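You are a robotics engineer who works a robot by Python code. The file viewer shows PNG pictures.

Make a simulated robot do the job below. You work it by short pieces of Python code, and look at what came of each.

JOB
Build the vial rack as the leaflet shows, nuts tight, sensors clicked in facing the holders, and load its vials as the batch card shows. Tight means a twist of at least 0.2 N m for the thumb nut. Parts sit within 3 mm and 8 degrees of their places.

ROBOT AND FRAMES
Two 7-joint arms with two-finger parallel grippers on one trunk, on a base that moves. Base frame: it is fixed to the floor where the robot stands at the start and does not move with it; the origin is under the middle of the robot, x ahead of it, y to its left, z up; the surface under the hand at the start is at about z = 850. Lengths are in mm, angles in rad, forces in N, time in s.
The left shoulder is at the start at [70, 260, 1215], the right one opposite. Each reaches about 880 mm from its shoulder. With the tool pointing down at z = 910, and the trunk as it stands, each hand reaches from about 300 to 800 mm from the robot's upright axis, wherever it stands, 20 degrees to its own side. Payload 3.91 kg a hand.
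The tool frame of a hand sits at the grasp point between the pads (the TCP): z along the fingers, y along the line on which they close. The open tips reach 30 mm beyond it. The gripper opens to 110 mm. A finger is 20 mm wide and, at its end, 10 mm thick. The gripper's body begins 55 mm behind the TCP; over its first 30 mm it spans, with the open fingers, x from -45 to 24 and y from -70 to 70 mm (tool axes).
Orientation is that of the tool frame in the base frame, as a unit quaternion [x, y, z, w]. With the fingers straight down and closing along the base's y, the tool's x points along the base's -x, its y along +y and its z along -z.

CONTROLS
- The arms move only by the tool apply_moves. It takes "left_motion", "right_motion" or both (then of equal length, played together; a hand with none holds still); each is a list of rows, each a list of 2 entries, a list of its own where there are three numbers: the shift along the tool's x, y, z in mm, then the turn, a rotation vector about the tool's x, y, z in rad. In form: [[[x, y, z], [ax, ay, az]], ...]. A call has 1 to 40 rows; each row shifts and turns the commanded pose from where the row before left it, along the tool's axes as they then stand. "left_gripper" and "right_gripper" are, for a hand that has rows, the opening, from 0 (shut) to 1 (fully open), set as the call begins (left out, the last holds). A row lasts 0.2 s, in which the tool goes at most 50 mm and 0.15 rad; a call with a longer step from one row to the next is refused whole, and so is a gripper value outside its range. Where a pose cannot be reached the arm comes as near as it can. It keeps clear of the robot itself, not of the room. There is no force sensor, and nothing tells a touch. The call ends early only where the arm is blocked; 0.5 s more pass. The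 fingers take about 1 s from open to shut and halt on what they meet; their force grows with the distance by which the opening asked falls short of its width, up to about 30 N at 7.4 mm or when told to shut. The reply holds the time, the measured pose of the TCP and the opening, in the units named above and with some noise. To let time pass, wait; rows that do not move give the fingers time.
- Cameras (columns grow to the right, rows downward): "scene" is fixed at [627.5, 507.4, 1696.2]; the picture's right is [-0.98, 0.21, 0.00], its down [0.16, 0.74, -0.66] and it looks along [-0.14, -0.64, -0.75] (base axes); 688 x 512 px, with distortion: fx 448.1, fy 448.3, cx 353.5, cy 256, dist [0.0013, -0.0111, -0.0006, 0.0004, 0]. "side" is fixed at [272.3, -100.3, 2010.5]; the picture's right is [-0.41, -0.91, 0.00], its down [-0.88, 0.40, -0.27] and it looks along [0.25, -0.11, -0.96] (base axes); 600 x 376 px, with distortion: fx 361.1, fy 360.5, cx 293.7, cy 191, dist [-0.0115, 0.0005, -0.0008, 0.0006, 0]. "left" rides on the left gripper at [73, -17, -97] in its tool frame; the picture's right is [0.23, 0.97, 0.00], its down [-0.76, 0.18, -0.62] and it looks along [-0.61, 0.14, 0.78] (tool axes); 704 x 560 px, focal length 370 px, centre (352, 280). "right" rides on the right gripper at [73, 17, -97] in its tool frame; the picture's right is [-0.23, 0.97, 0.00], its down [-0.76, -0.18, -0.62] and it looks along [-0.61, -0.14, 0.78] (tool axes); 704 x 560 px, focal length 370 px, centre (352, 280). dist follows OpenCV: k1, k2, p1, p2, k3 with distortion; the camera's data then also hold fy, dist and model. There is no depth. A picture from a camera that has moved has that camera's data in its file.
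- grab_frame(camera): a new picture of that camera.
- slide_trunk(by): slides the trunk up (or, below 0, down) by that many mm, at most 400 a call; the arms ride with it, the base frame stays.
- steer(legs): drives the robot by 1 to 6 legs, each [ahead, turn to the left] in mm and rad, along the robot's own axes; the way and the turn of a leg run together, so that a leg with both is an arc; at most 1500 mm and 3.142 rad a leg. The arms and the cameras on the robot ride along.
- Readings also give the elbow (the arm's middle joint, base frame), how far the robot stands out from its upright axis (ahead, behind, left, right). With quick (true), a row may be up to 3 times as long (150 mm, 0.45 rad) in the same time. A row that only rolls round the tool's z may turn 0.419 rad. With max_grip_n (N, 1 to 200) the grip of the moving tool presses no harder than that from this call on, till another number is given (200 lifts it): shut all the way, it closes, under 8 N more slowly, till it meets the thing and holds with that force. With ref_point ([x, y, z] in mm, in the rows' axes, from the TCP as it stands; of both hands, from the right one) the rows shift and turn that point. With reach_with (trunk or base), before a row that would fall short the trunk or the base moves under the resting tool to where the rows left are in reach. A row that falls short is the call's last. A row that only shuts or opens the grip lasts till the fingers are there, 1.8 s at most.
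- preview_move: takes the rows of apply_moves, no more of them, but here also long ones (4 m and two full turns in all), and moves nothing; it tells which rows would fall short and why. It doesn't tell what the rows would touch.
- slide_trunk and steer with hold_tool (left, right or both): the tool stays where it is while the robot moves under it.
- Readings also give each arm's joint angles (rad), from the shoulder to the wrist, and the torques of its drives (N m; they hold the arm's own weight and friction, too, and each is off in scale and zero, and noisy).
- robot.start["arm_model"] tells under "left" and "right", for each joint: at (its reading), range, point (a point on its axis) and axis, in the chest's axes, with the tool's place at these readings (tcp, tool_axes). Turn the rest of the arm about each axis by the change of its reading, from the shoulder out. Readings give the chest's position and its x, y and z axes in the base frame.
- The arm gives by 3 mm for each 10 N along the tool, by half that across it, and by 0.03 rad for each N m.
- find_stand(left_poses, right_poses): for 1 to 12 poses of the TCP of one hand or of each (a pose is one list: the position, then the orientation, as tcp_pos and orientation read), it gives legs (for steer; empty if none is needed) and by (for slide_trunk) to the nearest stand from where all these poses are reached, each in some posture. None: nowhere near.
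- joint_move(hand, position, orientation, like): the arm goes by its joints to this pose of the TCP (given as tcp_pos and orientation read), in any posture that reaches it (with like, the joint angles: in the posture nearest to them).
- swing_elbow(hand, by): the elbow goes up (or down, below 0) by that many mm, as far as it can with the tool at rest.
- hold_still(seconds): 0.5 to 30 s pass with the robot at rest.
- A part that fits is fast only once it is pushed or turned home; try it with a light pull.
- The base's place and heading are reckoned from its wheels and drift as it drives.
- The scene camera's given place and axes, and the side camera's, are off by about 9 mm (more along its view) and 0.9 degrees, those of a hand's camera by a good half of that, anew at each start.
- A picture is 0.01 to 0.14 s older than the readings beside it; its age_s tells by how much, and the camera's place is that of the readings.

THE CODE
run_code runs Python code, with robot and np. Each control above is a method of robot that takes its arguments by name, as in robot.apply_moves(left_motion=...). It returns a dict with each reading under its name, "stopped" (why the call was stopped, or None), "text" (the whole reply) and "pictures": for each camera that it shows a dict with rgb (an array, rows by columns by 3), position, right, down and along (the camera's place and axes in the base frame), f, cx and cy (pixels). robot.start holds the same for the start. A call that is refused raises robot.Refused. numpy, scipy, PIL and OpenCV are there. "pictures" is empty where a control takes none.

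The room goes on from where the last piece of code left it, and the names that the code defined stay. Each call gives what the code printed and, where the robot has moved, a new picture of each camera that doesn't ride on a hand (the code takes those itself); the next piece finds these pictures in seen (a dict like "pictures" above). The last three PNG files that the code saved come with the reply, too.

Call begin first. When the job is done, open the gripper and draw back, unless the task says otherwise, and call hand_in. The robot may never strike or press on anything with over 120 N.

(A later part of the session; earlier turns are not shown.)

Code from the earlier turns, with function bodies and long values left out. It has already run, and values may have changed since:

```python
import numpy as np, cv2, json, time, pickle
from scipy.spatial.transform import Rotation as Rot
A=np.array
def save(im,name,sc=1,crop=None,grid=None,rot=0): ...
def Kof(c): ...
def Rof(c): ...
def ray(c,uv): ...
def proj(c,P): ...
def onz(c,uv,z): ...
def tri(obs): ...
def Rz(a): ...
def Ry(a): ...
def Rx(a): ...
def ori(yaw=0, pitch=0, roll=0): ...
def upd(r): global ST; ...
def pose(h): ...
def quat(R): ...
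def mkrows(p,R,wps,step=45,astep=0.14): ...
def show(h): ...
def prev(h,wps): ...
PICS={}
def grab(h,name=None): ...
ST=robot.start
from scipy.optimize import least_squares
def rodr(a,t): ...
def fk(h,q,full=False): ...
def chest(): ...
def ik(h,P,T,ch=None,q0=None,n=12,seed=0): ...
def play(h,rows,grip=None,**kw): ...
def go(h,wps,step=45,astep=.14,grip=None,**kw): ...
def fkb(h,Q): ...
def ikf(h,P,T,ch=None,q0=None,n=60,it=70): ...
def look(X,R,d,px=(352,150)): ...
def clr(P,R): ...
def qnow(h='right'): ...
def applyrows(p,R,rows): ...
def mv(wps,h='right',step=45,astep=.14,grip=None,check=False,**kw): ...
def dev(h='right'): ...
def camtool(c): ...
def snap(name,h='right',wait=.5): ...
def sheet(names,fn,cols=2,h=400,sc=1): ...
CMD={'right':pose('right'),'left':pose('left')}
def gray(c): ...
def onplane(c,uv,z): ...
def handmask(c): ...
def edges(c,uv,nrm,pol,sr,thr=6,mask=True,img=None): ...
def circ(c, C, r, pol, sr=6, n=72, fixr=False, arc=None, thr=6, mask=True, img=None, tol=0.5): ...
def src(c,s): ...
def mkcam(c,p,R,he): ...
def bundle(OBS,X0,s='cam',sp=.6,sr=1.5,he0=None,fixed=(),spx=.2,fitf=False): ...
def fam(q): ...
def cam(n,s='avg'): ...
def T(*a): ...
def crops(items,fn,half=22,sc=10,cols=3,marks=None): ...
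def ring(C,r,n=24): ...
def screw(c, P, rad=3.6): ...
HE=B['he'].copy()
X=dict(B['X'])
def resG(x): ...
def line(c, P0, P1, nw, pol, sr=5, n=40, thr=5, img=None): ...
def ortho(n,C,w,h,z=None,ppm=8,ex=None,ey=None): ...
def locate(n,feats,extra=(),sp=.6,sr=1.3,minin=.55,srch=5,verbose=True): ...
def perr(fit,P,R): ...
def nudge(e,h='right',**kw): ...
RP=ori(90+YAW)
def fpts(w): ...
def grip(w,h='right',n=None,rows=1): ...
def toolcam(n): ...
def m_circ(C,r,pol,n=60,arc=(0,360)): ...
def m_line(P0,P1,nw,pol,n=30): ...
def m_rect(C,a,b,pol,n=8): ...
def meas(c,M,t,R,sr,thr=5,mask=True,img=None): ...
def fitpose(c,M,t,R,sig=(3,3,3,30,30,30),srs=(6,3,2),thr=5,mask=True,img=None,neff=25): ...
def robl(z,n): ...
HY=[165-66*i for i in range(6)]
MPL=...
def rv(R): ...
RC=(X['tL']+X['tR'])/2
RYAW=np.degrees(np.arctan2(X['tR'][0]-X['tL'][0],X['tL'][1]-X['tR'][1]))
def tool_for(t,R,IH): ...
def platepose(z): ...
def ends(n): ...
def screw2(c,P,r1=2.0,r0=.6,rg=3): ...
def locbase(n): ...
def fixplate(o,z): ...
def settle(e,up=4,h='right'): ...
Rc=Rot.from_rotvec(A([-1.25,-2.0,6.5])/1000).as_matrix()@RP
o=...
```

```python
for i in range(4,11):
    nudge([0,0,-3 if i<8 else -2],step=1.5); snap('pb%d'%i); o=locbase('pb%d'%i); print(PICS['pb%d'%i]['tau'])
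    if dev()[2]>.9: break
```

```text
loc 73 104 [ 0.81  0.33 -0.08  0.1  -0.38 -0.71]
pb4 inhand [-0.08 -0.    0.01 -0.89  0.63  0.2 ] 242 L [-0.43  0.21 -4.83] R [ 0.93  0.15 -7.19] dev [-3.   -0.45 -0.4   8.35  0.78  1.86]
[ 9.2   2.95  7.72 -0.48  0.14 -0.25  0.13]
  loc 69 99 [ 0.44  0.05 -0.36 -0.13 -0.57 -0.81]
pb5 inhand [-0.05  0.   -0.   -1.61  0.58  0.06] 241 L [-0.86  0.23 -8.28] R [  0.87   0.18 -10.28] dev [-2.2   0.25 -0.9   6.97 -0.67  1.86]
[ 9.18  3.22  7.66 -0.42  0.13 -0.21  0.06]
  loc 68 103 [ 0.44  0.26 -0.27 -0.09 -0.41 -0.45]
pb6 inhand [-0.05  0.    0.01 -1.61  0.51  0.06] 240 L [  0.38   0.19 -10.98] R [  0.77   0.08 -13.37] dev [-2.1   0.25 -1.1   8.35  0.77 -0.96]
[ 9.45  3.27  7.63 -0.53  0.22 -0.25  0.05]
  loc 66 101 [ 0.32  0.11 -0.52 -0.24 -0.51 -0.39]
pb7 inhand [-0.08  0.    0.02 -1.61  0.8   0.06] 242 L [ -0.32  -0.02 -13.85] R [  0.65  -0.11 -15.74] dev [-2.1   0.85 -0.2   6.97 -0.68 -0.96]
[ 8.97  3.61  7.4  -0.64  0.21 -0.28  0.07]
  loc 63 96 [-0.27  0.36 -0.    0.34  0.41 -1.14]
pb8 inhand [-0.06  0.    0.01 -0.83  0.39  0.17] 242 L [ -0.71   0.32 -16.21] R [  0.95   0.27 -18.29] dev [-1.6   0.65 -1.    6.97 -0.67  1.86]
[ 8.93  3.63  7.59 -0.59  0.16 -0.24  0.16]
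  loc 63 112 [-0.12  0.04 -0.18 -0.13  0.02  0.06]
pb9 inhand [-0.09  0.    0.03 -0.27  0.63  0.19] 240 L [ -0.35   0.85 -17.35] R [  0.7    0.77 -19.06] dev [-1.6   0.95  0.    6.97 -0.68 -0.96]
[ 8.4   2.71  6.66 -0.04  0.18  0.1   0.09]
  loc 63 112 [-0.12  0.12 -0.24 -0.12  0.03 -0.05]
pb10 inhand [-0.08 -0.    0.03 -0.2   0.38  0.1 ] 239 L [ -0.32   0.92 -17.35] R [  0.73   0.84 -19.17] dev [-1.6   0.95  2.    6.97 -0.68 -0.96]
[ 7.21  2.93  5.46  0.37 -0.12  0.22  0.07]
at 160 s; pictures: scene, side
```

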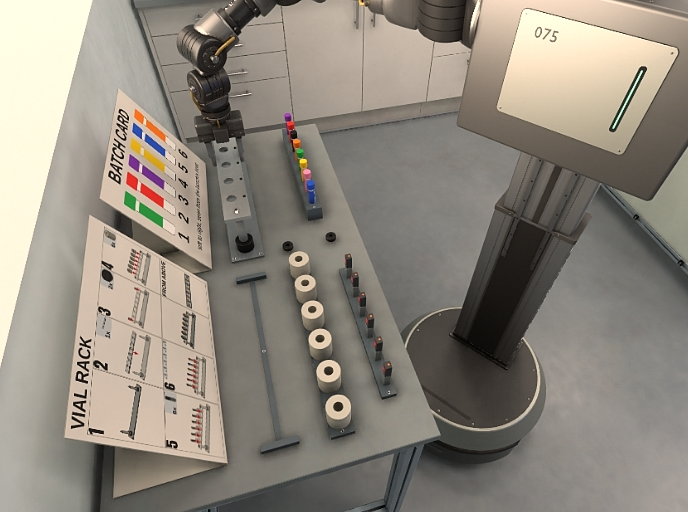

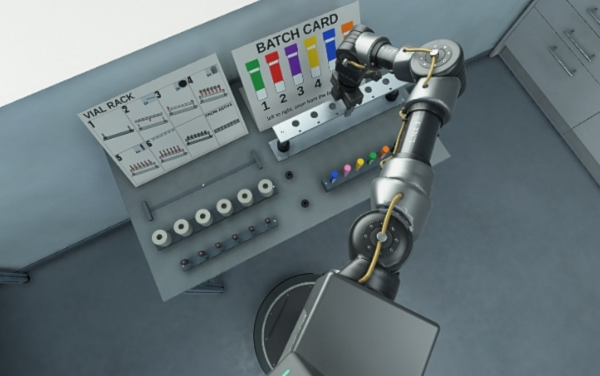

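```python
nudge([0,0,1.5]); print(grip(86)); snap('d0')
nudge([0,0,55],step=15); snap('d1')
views=[([747,-700,1035],ori(92.6)),([740,-680,1040],ori(182.6)),([742,-600,1040],ori(262)),([735,-450,1040],ori(270)),([730,-300,1040],ori(270)),([715,-330,1040],ori(182.6)),([728,-290,1035],ori(92.6))]
for i,(P,R) in enumerate(views):
    mv([(P,R)],check=True); snap('d%d'%(i+2)); print(dev(),qnow())
sheet(['d%d'%i for i in range(1,9)],'r1.png')
```

```text
85.8
[-2.3   0.7  -3.6   4.34 -4.14 -2.95] [ 1.23  1.5  -2.07  0.54 -1.02  0.69 -0.11]
[-2.    0.2  -1.5   0.    0.   -5.38] [ 1.35  1.59 -1.96  0.73 -1.13  0.45 -1.69]
[-1.8  -0.3  -1.5   2.62 -3.02 -3.29] [ 1.25  1.67 -1.71  1.14 -1.16  0.22 -2.8 ]
[-1.6   0.7  -1.    1.41  1.41 -2.83] [ 1.27  1.59 -1.6   1.56 -1.24  0.01 -2.49]
[-1.4   0.8  -0.1  -1.41  1.41 -2.83] [ 1.29  1.34 -1.52  1.71 -1.36 -0.09 -2.1 ]
[-0.7  -0.2  -2.1   4.04 -1.91 -3.38] [ 1.17  1.43 -1.42  1.77 -1.34 -0.1  -0.6 ]
[-2.2  -0.5   1.4   0.06 -2.83 -4.34] [ 1.18  1.32 -1.41  1.71 -1.37 -0.13  1.02]
at 184 s; pictures: scene, side, r1.png
```

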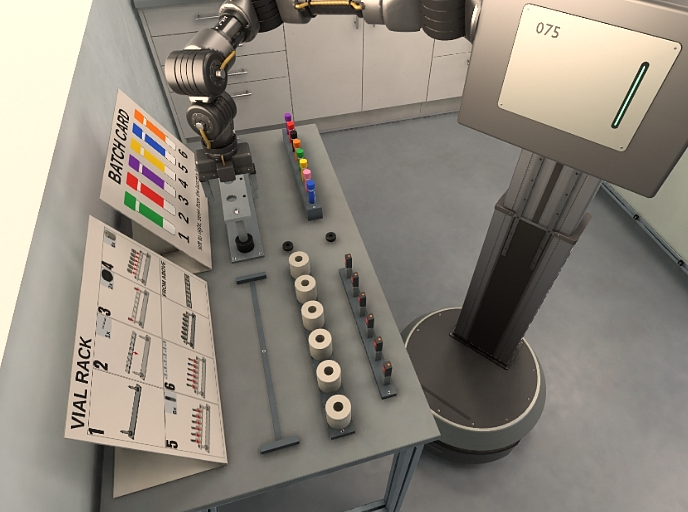

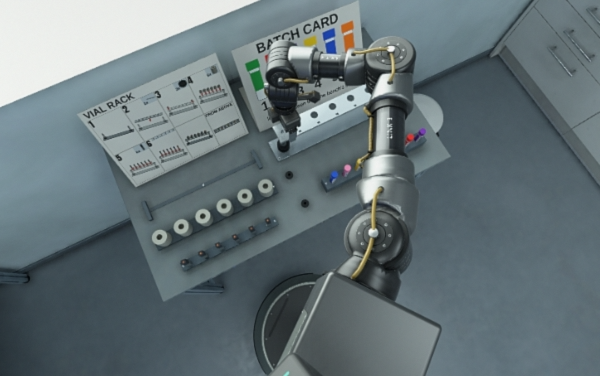

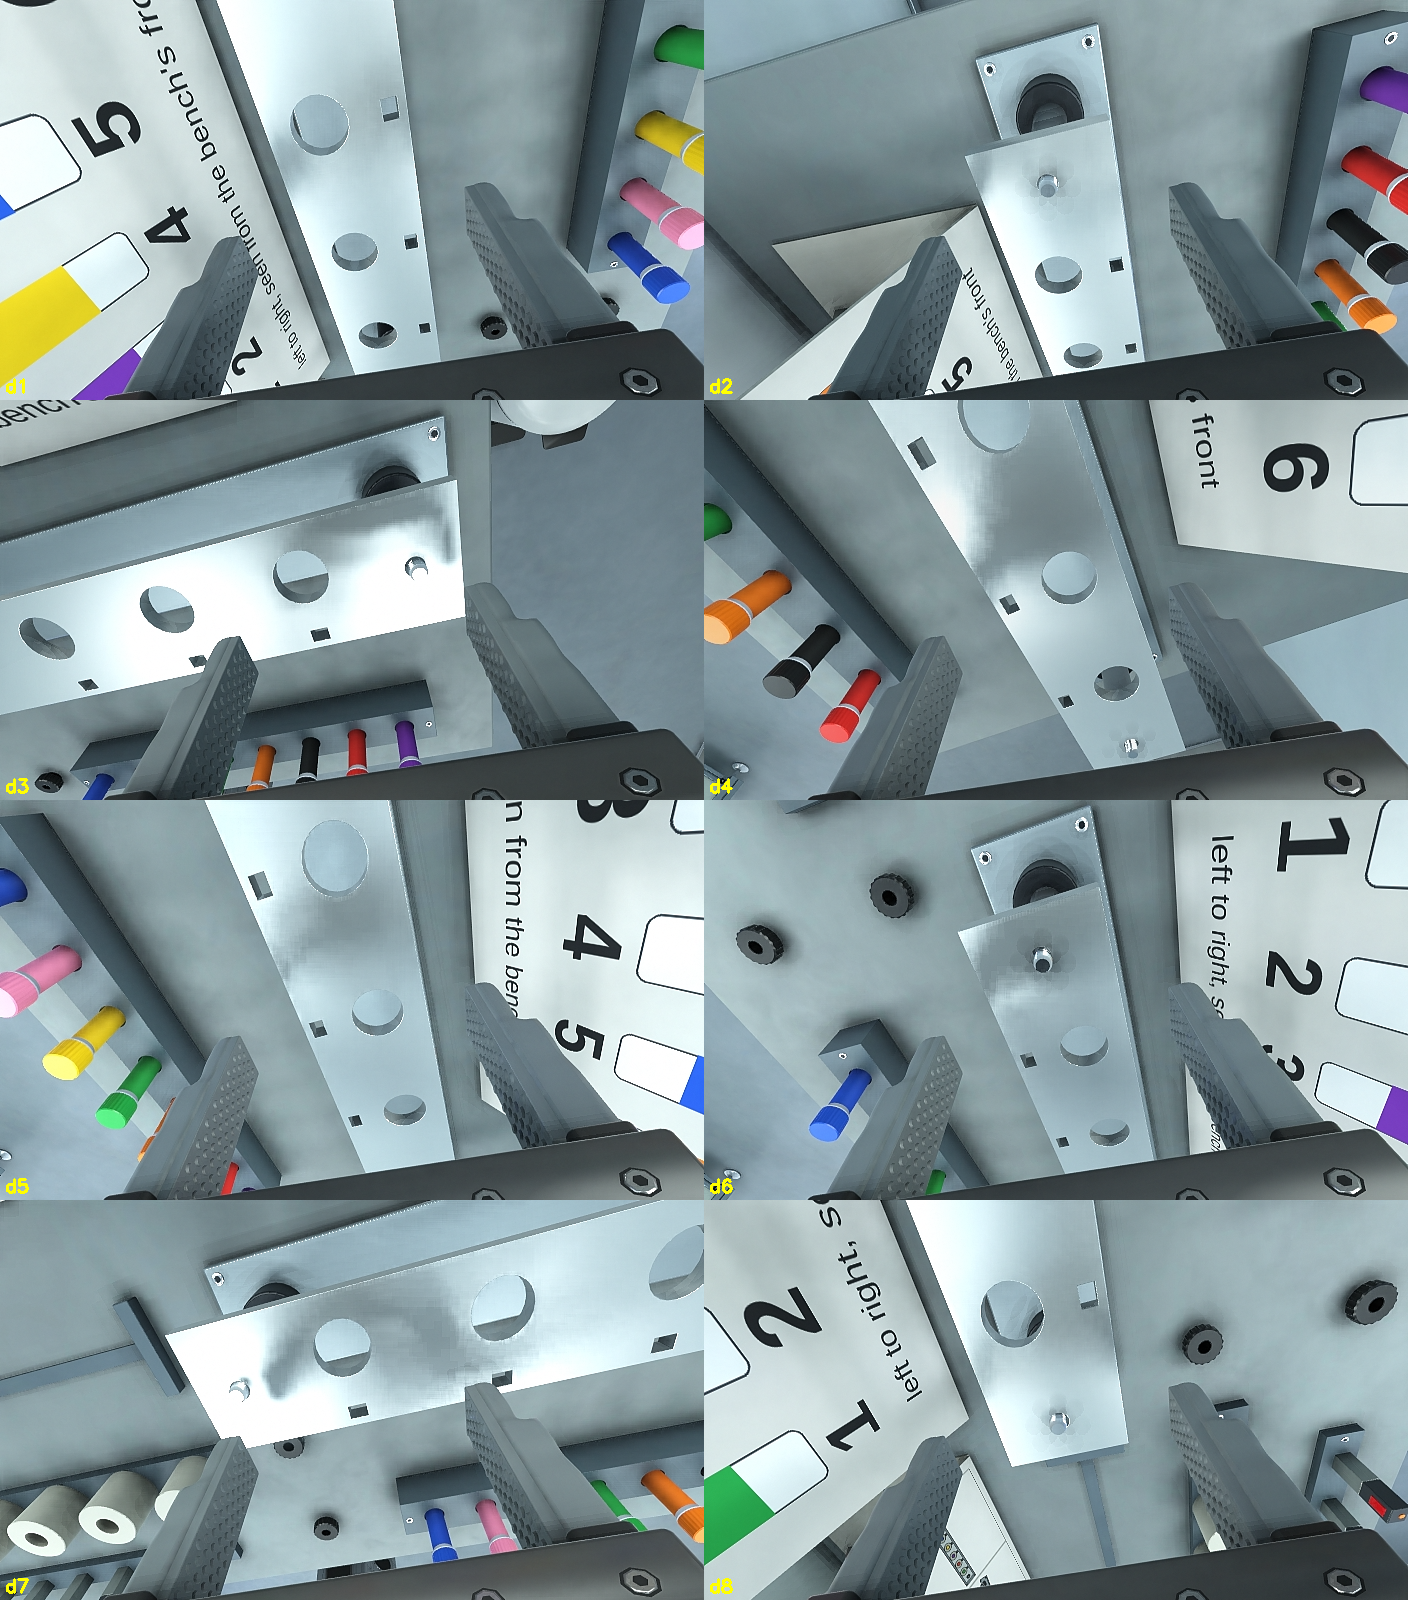

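```python
MPL0=MPL.copy()
MPR=np.vstack([m_circ([7,y,0],12.1,0) for y in HY]+[m_line([s*30,-230,0],[s*30,230,0],[s,0,0],-1,160) for s in(-1,1)]+[m_rect([-23,y,0],6.5,8.5,1) for y in HY])
t0=A([RC[0],RC[1],978.3]); L=[]
for i in range(9):
    n='d%d'%i; t,R,inf=fitpose(cam(n),MPR,t0,Rz(RYAW),sig=(1,1,1,3,3,3),srs=(4,2,1.5),thr=4); print(n,inf); L.append(inf['x'])
print(np.mean(L,0))
crops([('d6',X['n1']),('d6',X['n2']),('d8',X['n1']),('d8',X['n2']),('d1',X['n1']),('d3',X['n2'])],'r1.png',half=32,sc=8,marks=np.vstack([ring(X[k]+[0,0,dz],r) for k in('n1','n2') for dz,r in((0,13),(-10,13))]))
```

```text
d0 {'n': 254, 'inl': 245, 'rms': 0.25, 'x': array([-0.46,  0.89,  0.16,  0.4 ,  0.12,  4.1 ])}
d1 {'n': 408, 'inl': 402, 'rms': 0.23, 'x': array([-0.49,  0.66,  0.44, -0.39,  0.21,  3.32])}
d2 {'n': 235, 'inl': 228, 'rms': 0.24, 'x': array([ 0.08, -0.27, -1.19, -3.28, -0.05,  1.62])}
d3 {'n': 394, 'inl': 389, 'rms': 0.24, 'x': array([-0.52,  0.17, -0.32, -0.2 ,  0.33,  3.3 ])}
d4 {'n': 359, 'inl': 338, 'rms': 0.19, 'x': array([-0.59,  0.63,  0.09,  0.56,  0.46,  2.92])}
d5 {'n': 374, 'inl': 357, 'rms': 0.23, 'x': array([0.11, 0.59, 0.06, 1.91, 0.29, 3.81])}
d6 {'n': 274, 'inl': 273, 'rms': 0.2, 'x': array([-0.75,  1.1 ,  0.27, -0.04,  0.16,  3.14])}
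d7 {'n': 348, 'inl': 326, 'rms': 0.28, 'x': array([ 0.33,  0.13, -0.98,  1.75, -0.22,  3.84])}
d8 {'n': 145, 'inl': 139, 'rms': 0.25, 'x': array([-0.51,  0.75,  0.96,  1.26,  1.03,  2.27])}
[-0.31  0.52 -0.06  0.22  0.26  3.15]
at 184 s; pictures: r1.png
```

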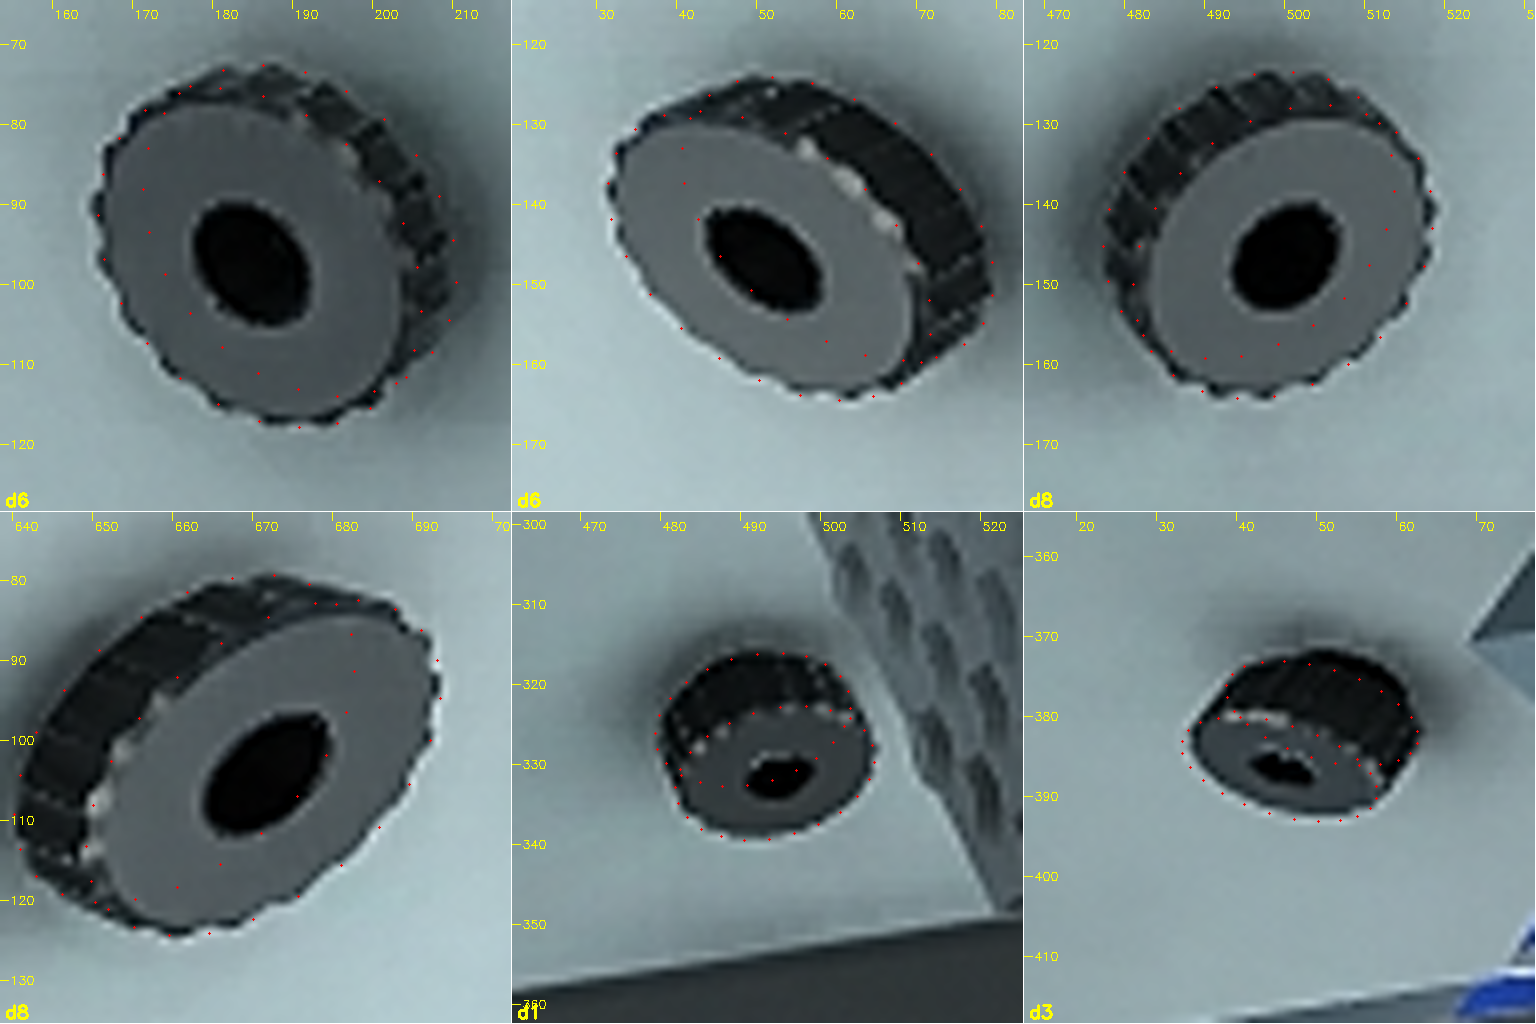

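```python
lib10 = r'''
def toworld(M,t,R): return np.c_[M[:,:3]@R.T+t,M[:,3:6]@R.T,M[:,6:9]@R.T,M[:,9]]
def fitcam(n,MW,sp=.7,sr=1.3,srs=(5,2.5,1.5),thr=4,neff=25,hide=None,verbose=True):
    PICS[n].pop('fit',None); c0=cam(n); p0,R0_=c0['tool']; x=np.zeros(6)
    mk=lambda x:(p0+x[:3],Rot.from_rotvec(x[3:]/1000).as_matrix()@R0_)
    for s_ in srs:
        Q,P,nr=meas(mkcam(c0,*mk(x),HE),MW,np.zeros(3),np.eye(3),s_,thr)
        if hide is not None:
            k=hide[np.clip(P[:,1],0,559).astype(int),np.clip(P[:,0],0,703).astype(int)]==0; Q,P,nr=Q[k],P[k],nr[k]
        def f(x):
            cc=mkcam({'cx':352.,'cy':280.},*mk(x),HE)
            return np.r_[((proj(cc,Q)-P)*nr).sum(1)/.25,x/A([sp]*3+[sr]*3)*np.sqrt(max(1,len(Q)/neff))]
        s=least_squares(f,x,loss=lambda z:robl(z,len(Q)),f_scale=1.5 if s_<4 else 4); x=s.x
    r=s.fun[:-6]*.25; inl=abs(r)<.7; PICS[n]['fit']=mk(x)
    if verbose: print('  fitcam',n,len(Q),inl.sum(),round(r[inl].std(),2),x)
    return PICS[n]['fit']
def hull(n,pts,grow=3,m=None):
    m=np.zeros((560,704),np.uint8) if m is None else m
    h=np.zeros((560,704),np.uint8); uv=np.clip(proj(n if isinstance(n,dict) else cam(n),pts),-3000,3000)
    cv2.fillPoly(h,[cv2.convexHull(uv.astype(np.int32))],1); return m|cv2.dilate(h,np.ones((2*grow+1,2*grow+1),np.uint8))
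def overlay(n,pts,fn,sc=2,crop=(0,0,704,420)):
    c=cam(n); im=cv2.resize(c['rgb'][crop[1]:crop[3],crop[0]:crop[2]],None,fx=sc,fy=sc,interpolation=cv2.INTER_CUBIC)
    if pts is not None:
        pts=A(pts); pts=pts[(pts-c['position'])@c['along']>10]
        for q in proj(c,pts):
            if abs(q).max()<3000: cv2.circle(im,(int((q[0]-crop[0]+.5)*sc),int((q[1]-crop[1]+.5)*sc)),1,(255,0,0),-1)
    if fn: save(im,fn)
    return im
'''
open('lib10.py','w').write(lib10); exec(lib10)
m=np.mean(L,0); PT=t0+m[:3]; PR=Rot.from_rotvec([0.0002,0,m[5]/1000]).as_matrix()@Rz(RYAW); print(PT,rv(PR))
def PW(x,y,z=0): return PT+PR@A([x,y,z],float)
MW=toworld(MPR,PT,PR)
for i in range(9): fitcam('d%d'%i,MW)
crops([('d6',PW(0,215,5)),('d7',PW(0,215,5)),('d8',PW(0,215,5)),('d2',PW(0,-215,5)),('d3',PW(0,-215,5)),('d4',PW(0,-215,5))],'r1.png',half=18,sc=14,marks=np.vstack([ring(PW(0,y,dz),r) for y in(215,-215) for dz,r in((0,4.45),(8,2.8))]))
```

```text
[ 737.35 -494.65  978.24] [ 0.2  -0.   47.49]
  fitcam d0 253 243 0.24 [ 0.15 -0.38 -0.21 -0.09 -0.01 -0.91]
  fitcam d1 408 402 0.22 [ 0.17 -0.17 -0.44  0.1  -0.06 -0.31]
  fitcam d2 231 224 0.23 [-0.2   0.54  0.77  1.1   0.05 -0.  ]
  fitcam d3 394 391 0.24 [ 0.17  0.31  0.2   0.4  -0.12 -0.28]
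  fitcam d4 358 338 0.19 [ 0.3  -0.11 -0.1  -0.04 -0.14 -0.03]
  fitcam d5 369 354 0.23 [-0.37 -0.02 -0.11 -0.54  0.01 -0.93]
  fitcam d6 274 272 0.19 [ 0.43 -0.58 -0.28  0.1  -0.11 -0.1 ]
  fitcam d7 349 324 0.28 [-0.5   0.43  0.73 -0.76  0.09 -0.95]
  fitcam d8 144 138 0.24 [ 0.03 -0.27 -1.13 -0.03 -0.13  0.41]
at 184 s; pictures: r1.png
```

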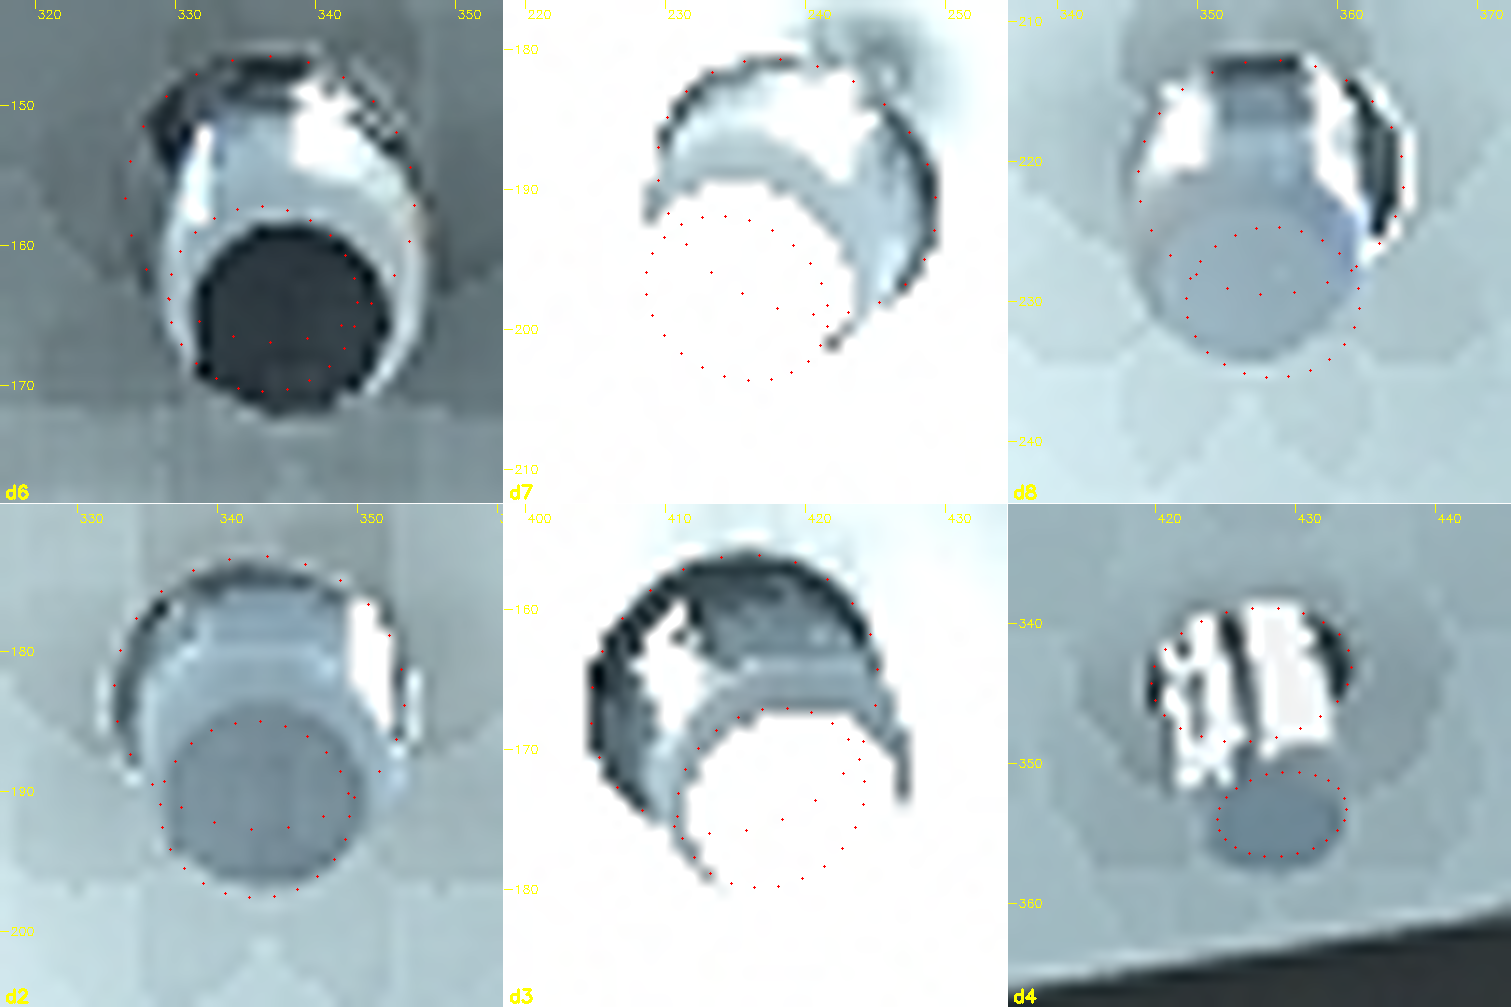

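```python
SL,e=T(('d6',(338.2,165.2)),('d8',(353.8,228.6))); print(SL,e,(SL-PT)@PR)
SR,e=T(('d2',(343.2,190.3)),('d4',(428.3,354.3))); print(SR,e,(SR-PT)@PR)
print([(onz(cam(n),uv,986.3)-PT)@PR for n,uv in (('d2',(343.2,190.3)),('d4',(428.3,354.3)),('d6',(338.2,165.2)),('d8',(353.8,228.6)))])
# re-centre my record of the command on what the arm really does
D_=A([perr(PICS['d%d'%i]['fit'],*PICS['d%d'%i]['cmd']) for i in range(2,9)]); print(D_.mean(0),D_.std(0))
m=D_.mean(0); CMD['right']=(CMD['right'][0]+m[:3],Rot.from_rotvec(m[3:]/1000).as_matrix()@CMD['right'][1])
n1=X['n1']; RN=ori(5)
mv([([n1[0],n1[1],1040],ori(45)),([n1[0],n1[1],1000],RN),([n1[0],n1[1],925],RN)],check=True,grip=46/110); snap('n0'); show('right'); print(dev())
o=circ(cam('n0'),n1,4.6,1,8); print(o)
overlay('n0',np.vstack([ring(n1,4.5),ring(n1,13)]),'r1.png')
```

```text
[ 727.74 -280.69  986.04] [0.01 0.01] [  0.56 214.18   7.75]
[ 747.12 -709.84  986.19] [0.15 0.15] [  -0.46 -215.4     7.99]
[array([  -0.32, -215.48,    8.1 ]), array([  -0.58, -215.24,    8.1 ]), array([  0.61, 214.27,   8.01]), array([  0.52, 214.03,   8.01])]
[-1.44  0.19 -1.2   1.67 -1.1  -4.07] [0.39 0.35 0.89 1.93 1.97 1.06]
right t 187.8 [ 625.  -255.8  924.2] yaw/pitch/roll [ 4.82  0.22 -0.12] w 45.9 q [ 0.94  1.22 -1.56  1.9  -1.06 -0.38  2.75]
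[-0.4   0.14 -0.8  -1.82 -4.08 -3.23]
(array([ 625.1 , -255.5 ,  866.36]), np.float64(4.838248102537903), np.float64(0.9305555555555556), np.float64(0.31918961395489015), array([352.48, 200.03]))
at 188 s; pictures: scene, side, r1.png
```

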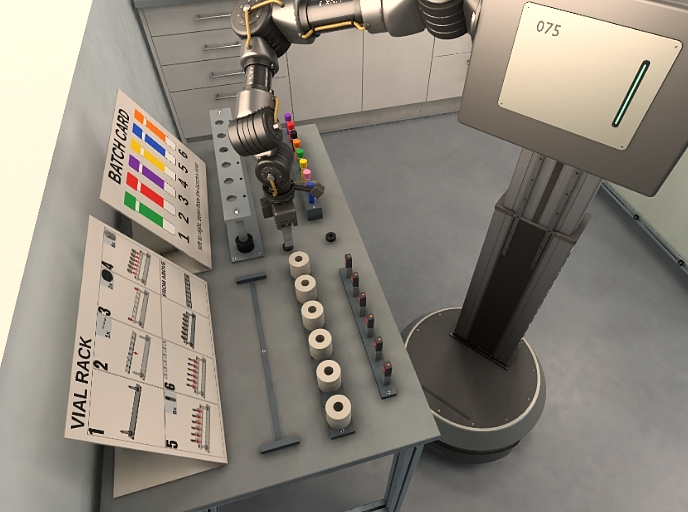

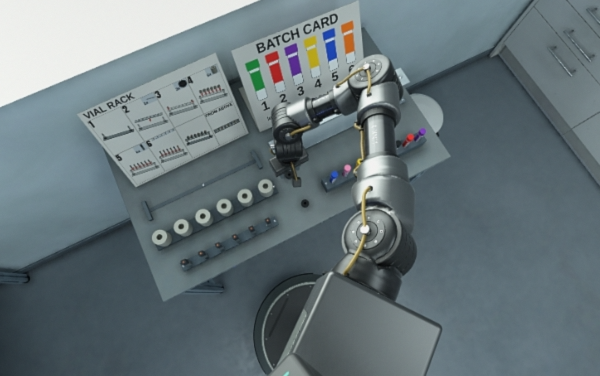

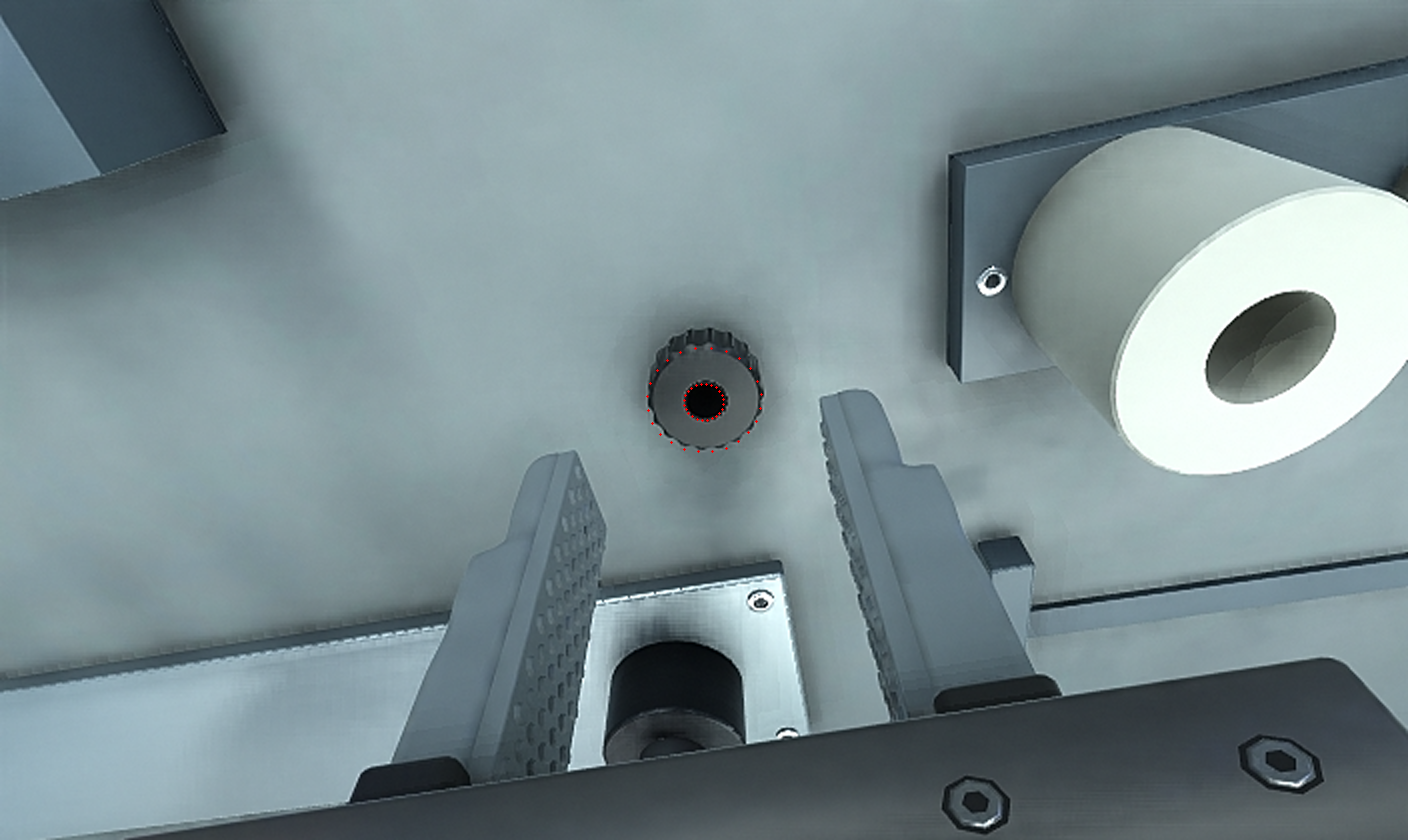

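```python
def see_circ(n,C,r,pol,sr=8,**k):
    o=circ(cam(n),C,r,pol,sr,**k); p,R=cam(n)['tool']
    return o[0],R.T@(o[0]-p),o[1],o[2]
def pick_nut(nX,tag):
    p,R=CMD['right']; mv([([p[0],p[1],884],R)],step=12); snap(tag+'a'); W,t,r,q=see_circ(tag+'a',nX,4.7,1); print('nut in tool',t,r,q,dev())
    if np.hypot(*t[:2])>.6:
        nudge(R@A([t[0],t[1],0])); snap(tag+'b'); W,t,r,q=see_circ(tag+'b',nX,4.7,1); print('nut in tool',t,r,q,dev())
    print('w',grip(0,n=200)); snap(tag+'c'); W,t,r,q=see_circ(tag+'c',nX,4.7,1); print('gripped',t,r,q,dev())
    nudge([0,0,30],step=15); snap(tag+'d'); o=circ(toolcam(tag+'d'),t,4.7,1,6); print('lifted',o,ST['right_gripper_width']); return o[0]
NH=pick_nut(n1,'n1'); sheet(['n1a','n1c','n1d'],'r1.png')
```

```text
nut in tool [-0.19  0.18 17.99] 4.90493721142906 0.8055555555555556 [-0.6   0.34  0.4  -1.82 -4.08 -3.23]
w 24.7
gripped [ 0.06  0.03 17.87] 4.938570558466503 0.8055555555555556 [-0.3   0.14  0.3  -1.82 -4.08 -3.23]
lifted (array([ 0.07,  0.03, 17.87]), np.float64(4.9393054780778956), np.float64(0.9166666666666666), np.float64(0.24445027497865054), array([352.96, 248.73])) 24.1
at 192 s; pictures: scene, side, r1.png
```

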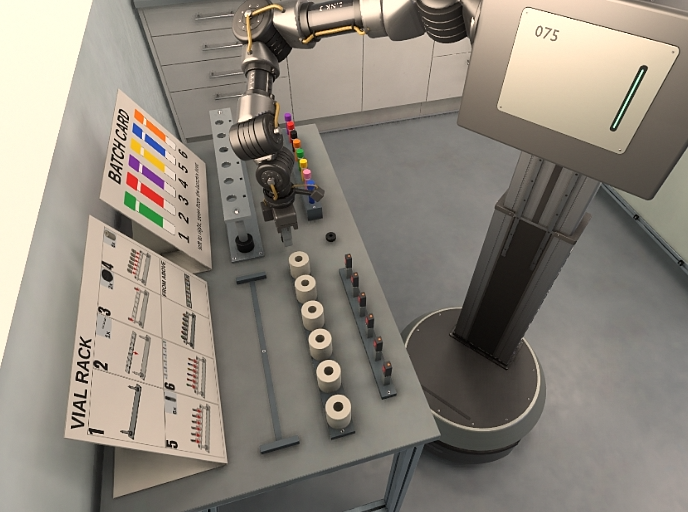

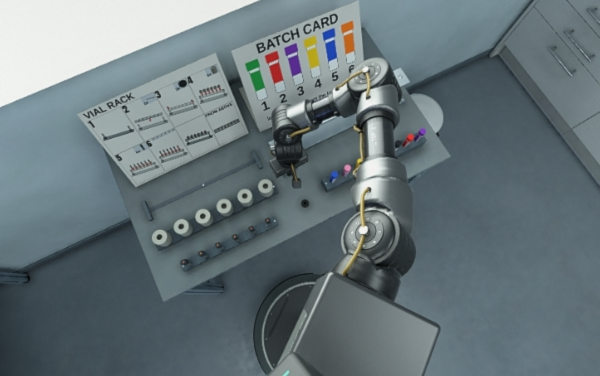

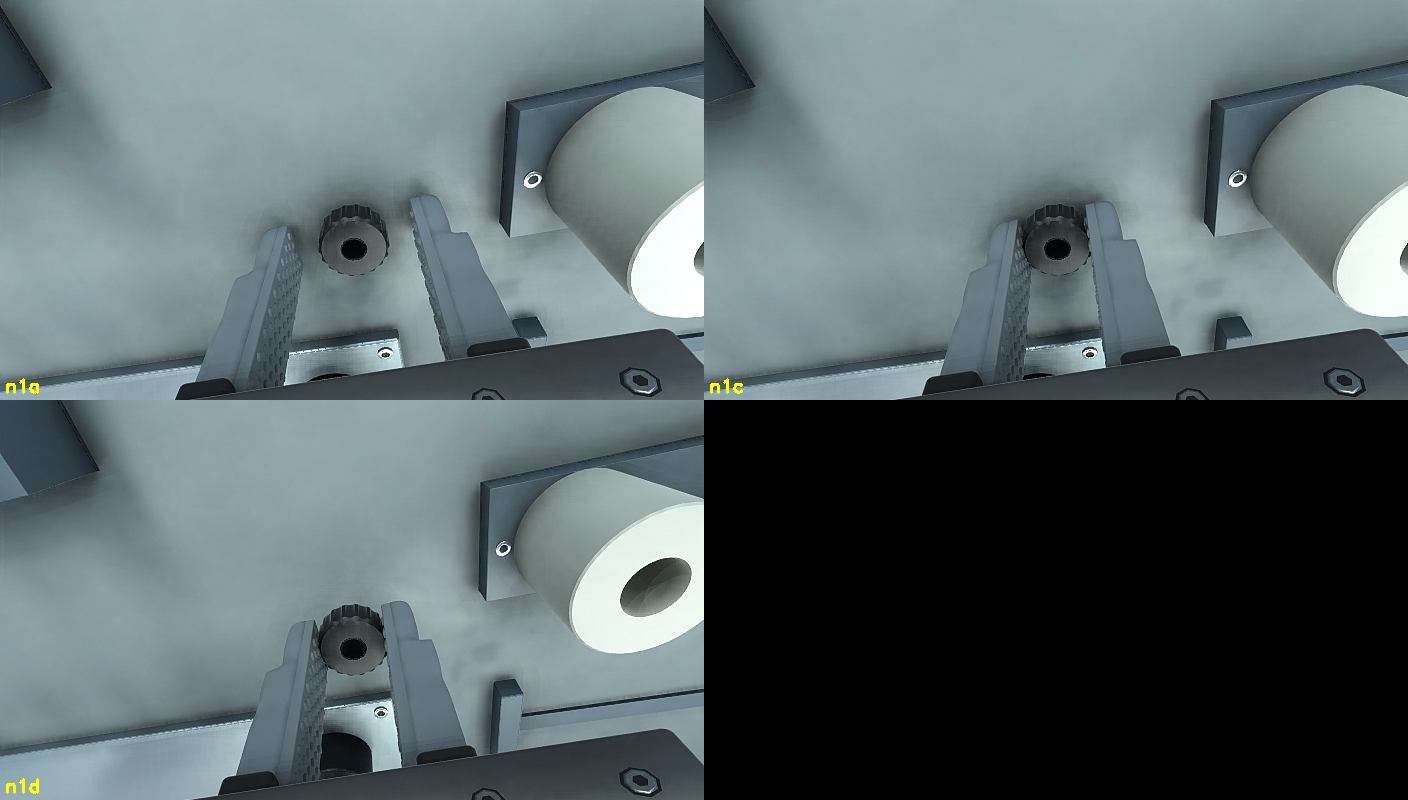

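```python
p,R=CMD['right']
mv([([p[0],p[1],1050],R),([SL[0]-30,SL[1],1050],ori(90)),([SL[0],SL[1],1050],ori(200)),([SL[0],SL[1],1040],ori(300))],check=True); 
mv([([SL[0],SL[1],1025],ori(300))],step=8); show('right')
def nut_over(n,S_,verbose=True):
    snap(n); c=cam(n); p,R=c['tool']
    hide=hull(n,np.vstack([ring(NH,14),ring(NH+[0,0,17],14)])@R.T+p)
    p,R=fitcam(n,MW,hide=hide,verbose=False); o=circ(toolcam(n),NH,4.85,1,6); e=p+R@(o[0]+[0,0,16.2])-S_
    if verbose: print(n,'nut bottom-stud top',e,'inhand',o[0][:2],round(o[1],2),'tilt',rv(R@CMD['right'][1].T),'dev',dev()[:3],'q7',qnow()[6],'tau',PICS[n]['tau'])
    return e
for i in range(3):
    e=nut_over('n1h%d'%i,SL)
    if np.hypot(*e[:2])<.55: break
    nudge([-e[0],-e[1],0])
overlay('n1h%d'%i,MW[:,:3],'r1.png')
```

```text
right t 202.6 [ 726.7 -280.8 1024.7] yaw/pitch/roll [-59.9   -0.1   -0.06] w 24.1 q [ 1.43  1.29 -1.76  1.71 -1.25 -0.08 -2.57]
n1h0 nut bottom-stud top [-0.53  0.25  4.23] inhand [0.5  0.21] 4.78 tilt [1.54 0.07 2.72] dev [-1.04 -0.01 -0.3 ] q7 -2.573 tau [14.67  1.89  6.84  0.74  0.16 -0.2   0.12]
n1h1 nut bottom-stud top [-0.53  0.27  4.3 ] inhand [0.49 0.22] 4.81 tilt [ 1.46 -0.09  2.63] dev [-1.58  0.34 -0.2 ] q7 -2.573 tau [14.32  2.21  7.01  0.9   0.18 -0.23  0.12]
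n1h2 nut bottom-stud top [ 0.54 -0.49  4.22] inhand [-0.04 -0.09] 4.43 tilt [2.36 0.67 3.43] dev [-0.61  0.71 -2.1 ] q7 -2.576 tau [14.24  1.81  6.86  1.03  0.15 -0.21  0.12]
at 205 s; pictures: scene, side, r1.png
```

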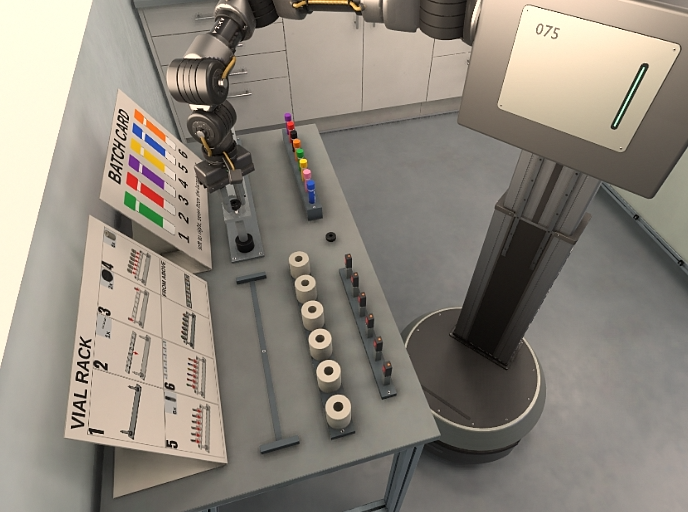

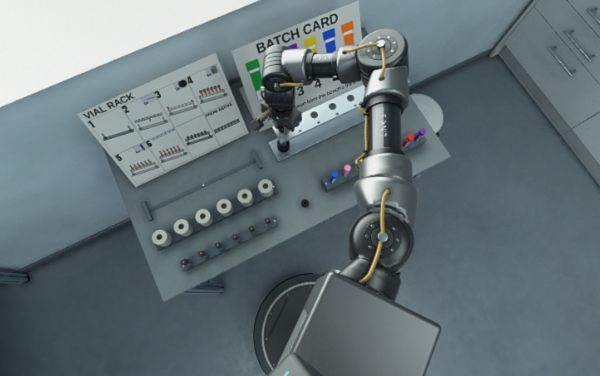

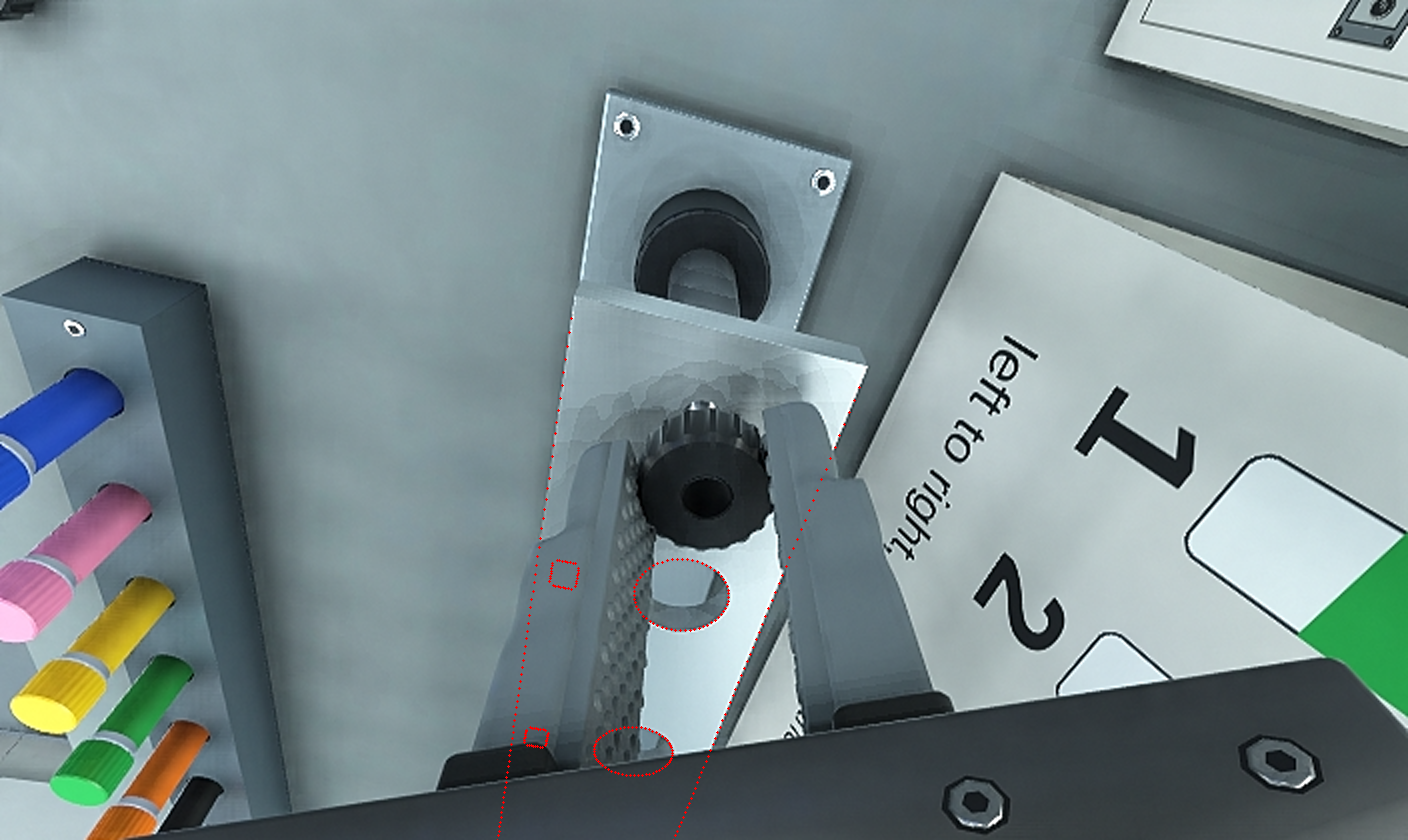

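```python
MPR=np.vstack([MPR]+[m_line([-27,s*235,0],[27,s*235,0],[0,s,0],0,30) for s in(-1,1)]); MW=toworld(MPR,PT,PR)
def nut_over(n,S_,verbose=True,wait=.5):
    snap(n,wait=wait); c=cam(n); p,R=c['tool']
    hide=hull(n,np.vstack([ring(NH,14),ring(NH+[0,0,17],14)])@R.T+p)
    p,R=fitcam(n,MW,hide=hide,verbose=False); o=circ(toolcam(n),NH,4.7,1,4,thr=2.5); e=p+R@(NH+[0,0,16.2])-S_
    if verbose: print(n,'e',e,'inhand',None if o is None else o[0][:2],'tilt',rv(R@CMD['right'][1].T),'true-cmd',p-CMD['right'][0],'q7',qnow()[6],'tau',PICS[n]['tau'],'w',PICS[n]['w'])
    return e
nudge([-.4,.3,-2]); e=nut_over('n1i',SL)
for i in range(5):
    nudge([0,0,-1.5],step=.75); e=nut_over('n1i%d'%i,SL)
    if (PICS['n1i%d'%i]['fit'][0]-CMD['right'][0])[2]>1.2: break
crops([('n1i',(352,240)),('n1i%d'%i,(352,240))],'r1.png',half=60,sc=5,cols=2)
```

```text
n1i e [-0.15  0.2   2.97] inhand [0.29 0.23] tilt [0.9  1.54 1.88] true-cmd [-0.22 -0.18  0.08] q7 -2.576 tau [14.12  2.46  6.83  0.82  0.15 -0.24  0.14] w 24.1
n1i0 e [-0.81  0.36  1.3 ] inhand [0.29 0.24] tilt [ 1.11 -0.08  1.01] true-cmd [-0.93 -0.03 -0.09] q7 -2.574 tau [14.36  2.58  6.95  0.77  0.15 -0.2   0.12] w 24.1
n1i1 e [-0.53  0.31  0.18] inhand [0.24 0.28] tilt [2.56 1.16 1.88] true-cmd [-0.61 -0.13  0.29] q7 -2.576 tau [14.44  2.55  7.04  0.98  0.16 -0.22  0.12] w 24.1
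n1i2 e [-0.33  0.26 -1.21] inhand [0.28 0.24] tilt [ 2.4  -0.09  1.54] true-cmd [-0.45 -0.17  0.4 ] q7 -2.578 tau [13.79  1.88  6.87  0.61  0.26 -0.17  0.1 ] w 24.1
n1i3 e [ 0.11  0.3  -2.48] inhand [0.46 0.16] tilt [1.26 0.61 1.65] true-cmd [ 0.01 -0.09  0.62] q7 -2.58 tau [12.74  2.31  5.91  1.57  0.31  0.15  0.17] w 24.1
n1i4 e [ 0.12  0.32 -2.51] inhand [0.51 0.21] tilt [2.11 2.65 2.49] true-cmd [ 0.09 -0.09  2.09] q7 -2.583 tau [12.59  1.4   5.63  0.97  0.25 -0.18  0.18] w 24.1
at 212 s; pictures: scene, side, r1.png
```

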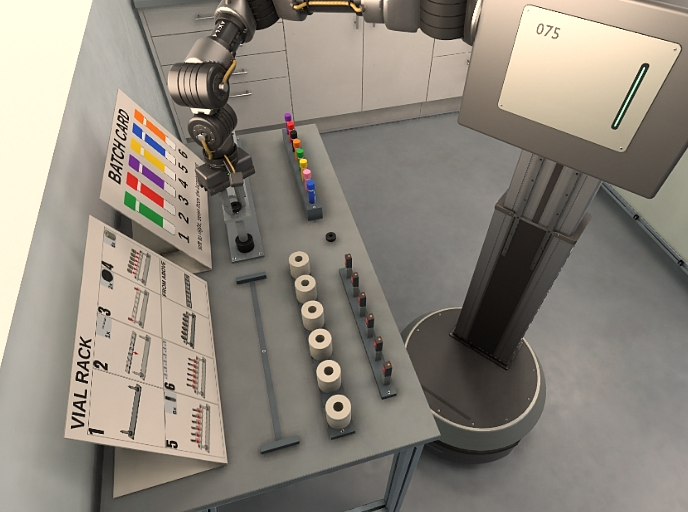

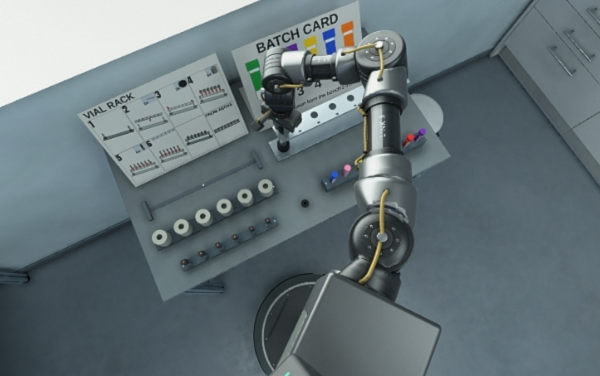

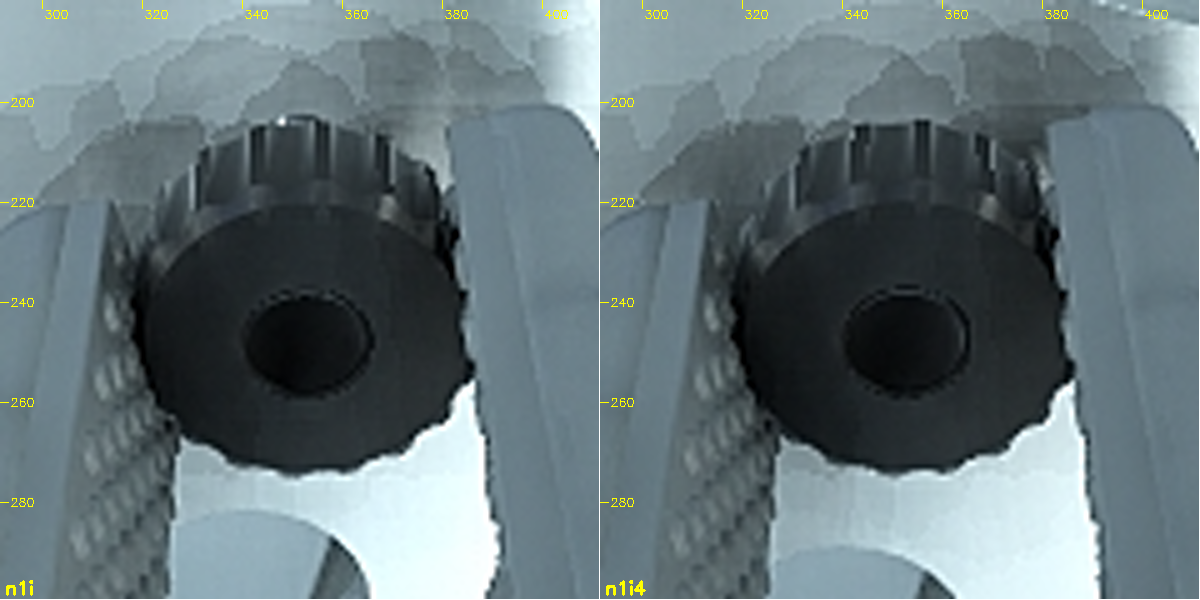

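```python
def roll(deg,st=.3,h='right',grip=None):
    # deg>0: clockwise seen from above (tool z is down)
    a=np.radians(deg); n=max(1,int(np.ceil(abs(a)/st))); rows=[[[0,0,0],[0,0,a/n]]]*n
    r=play(h,rows,grip); CMD[h]=applyrows(*CMD[h],rows)
    if r.get('stopped') or any('short' in k for k in r): raise RuntimeError('roll ended early')
for i in range(4):
    roll(76,.2); e=nut_over('n1t%d'%i,SL)
```

```text
n1t0 e [ 0.15  0.05 -3.01] inhand [0.26 0.02] tilt [ 3.29 -3.82  5.91] true-cmd [-0.18 -0.36  1.59] q7 -1.271 tau [12.31  3.46  5.57  0.98  0.19  0.01  0.11] w 24.1
n1t1 e [-0.   -0.01 -3.34] inhand [0.17 0.08] tilt [-5.45 -1.56  2.14] true-cmd [-0.22 -0.04  1.27] q7 0.056 tau [12.28  4.74  5.7   1.25  0.37 -0.06  0.11] w 24.1
n1t2 e [ 0.06  0.11 -3.74] inhand [ 0.05 -0.18] tilt [-0.29  1.03  5.69] true-cmd [ 0.01 -0.1   0.87] q7 1.381 tau [13.23  4.56  6.42  1.15  0.22 -0.17  0.17] w 24.1
n1t3 e [ 0.12 -0.08 -4.08] inhand [-0.    0.03] tilt [-4.73 -3.55 -1.58] true-cmd [-0.06 -0.23  0.53] q7 2.71 tau [12.87  4.81  5.73  1.37 -0.14  0.26  0.15] w 24.1
at 221 s; pictures: scene, side
```

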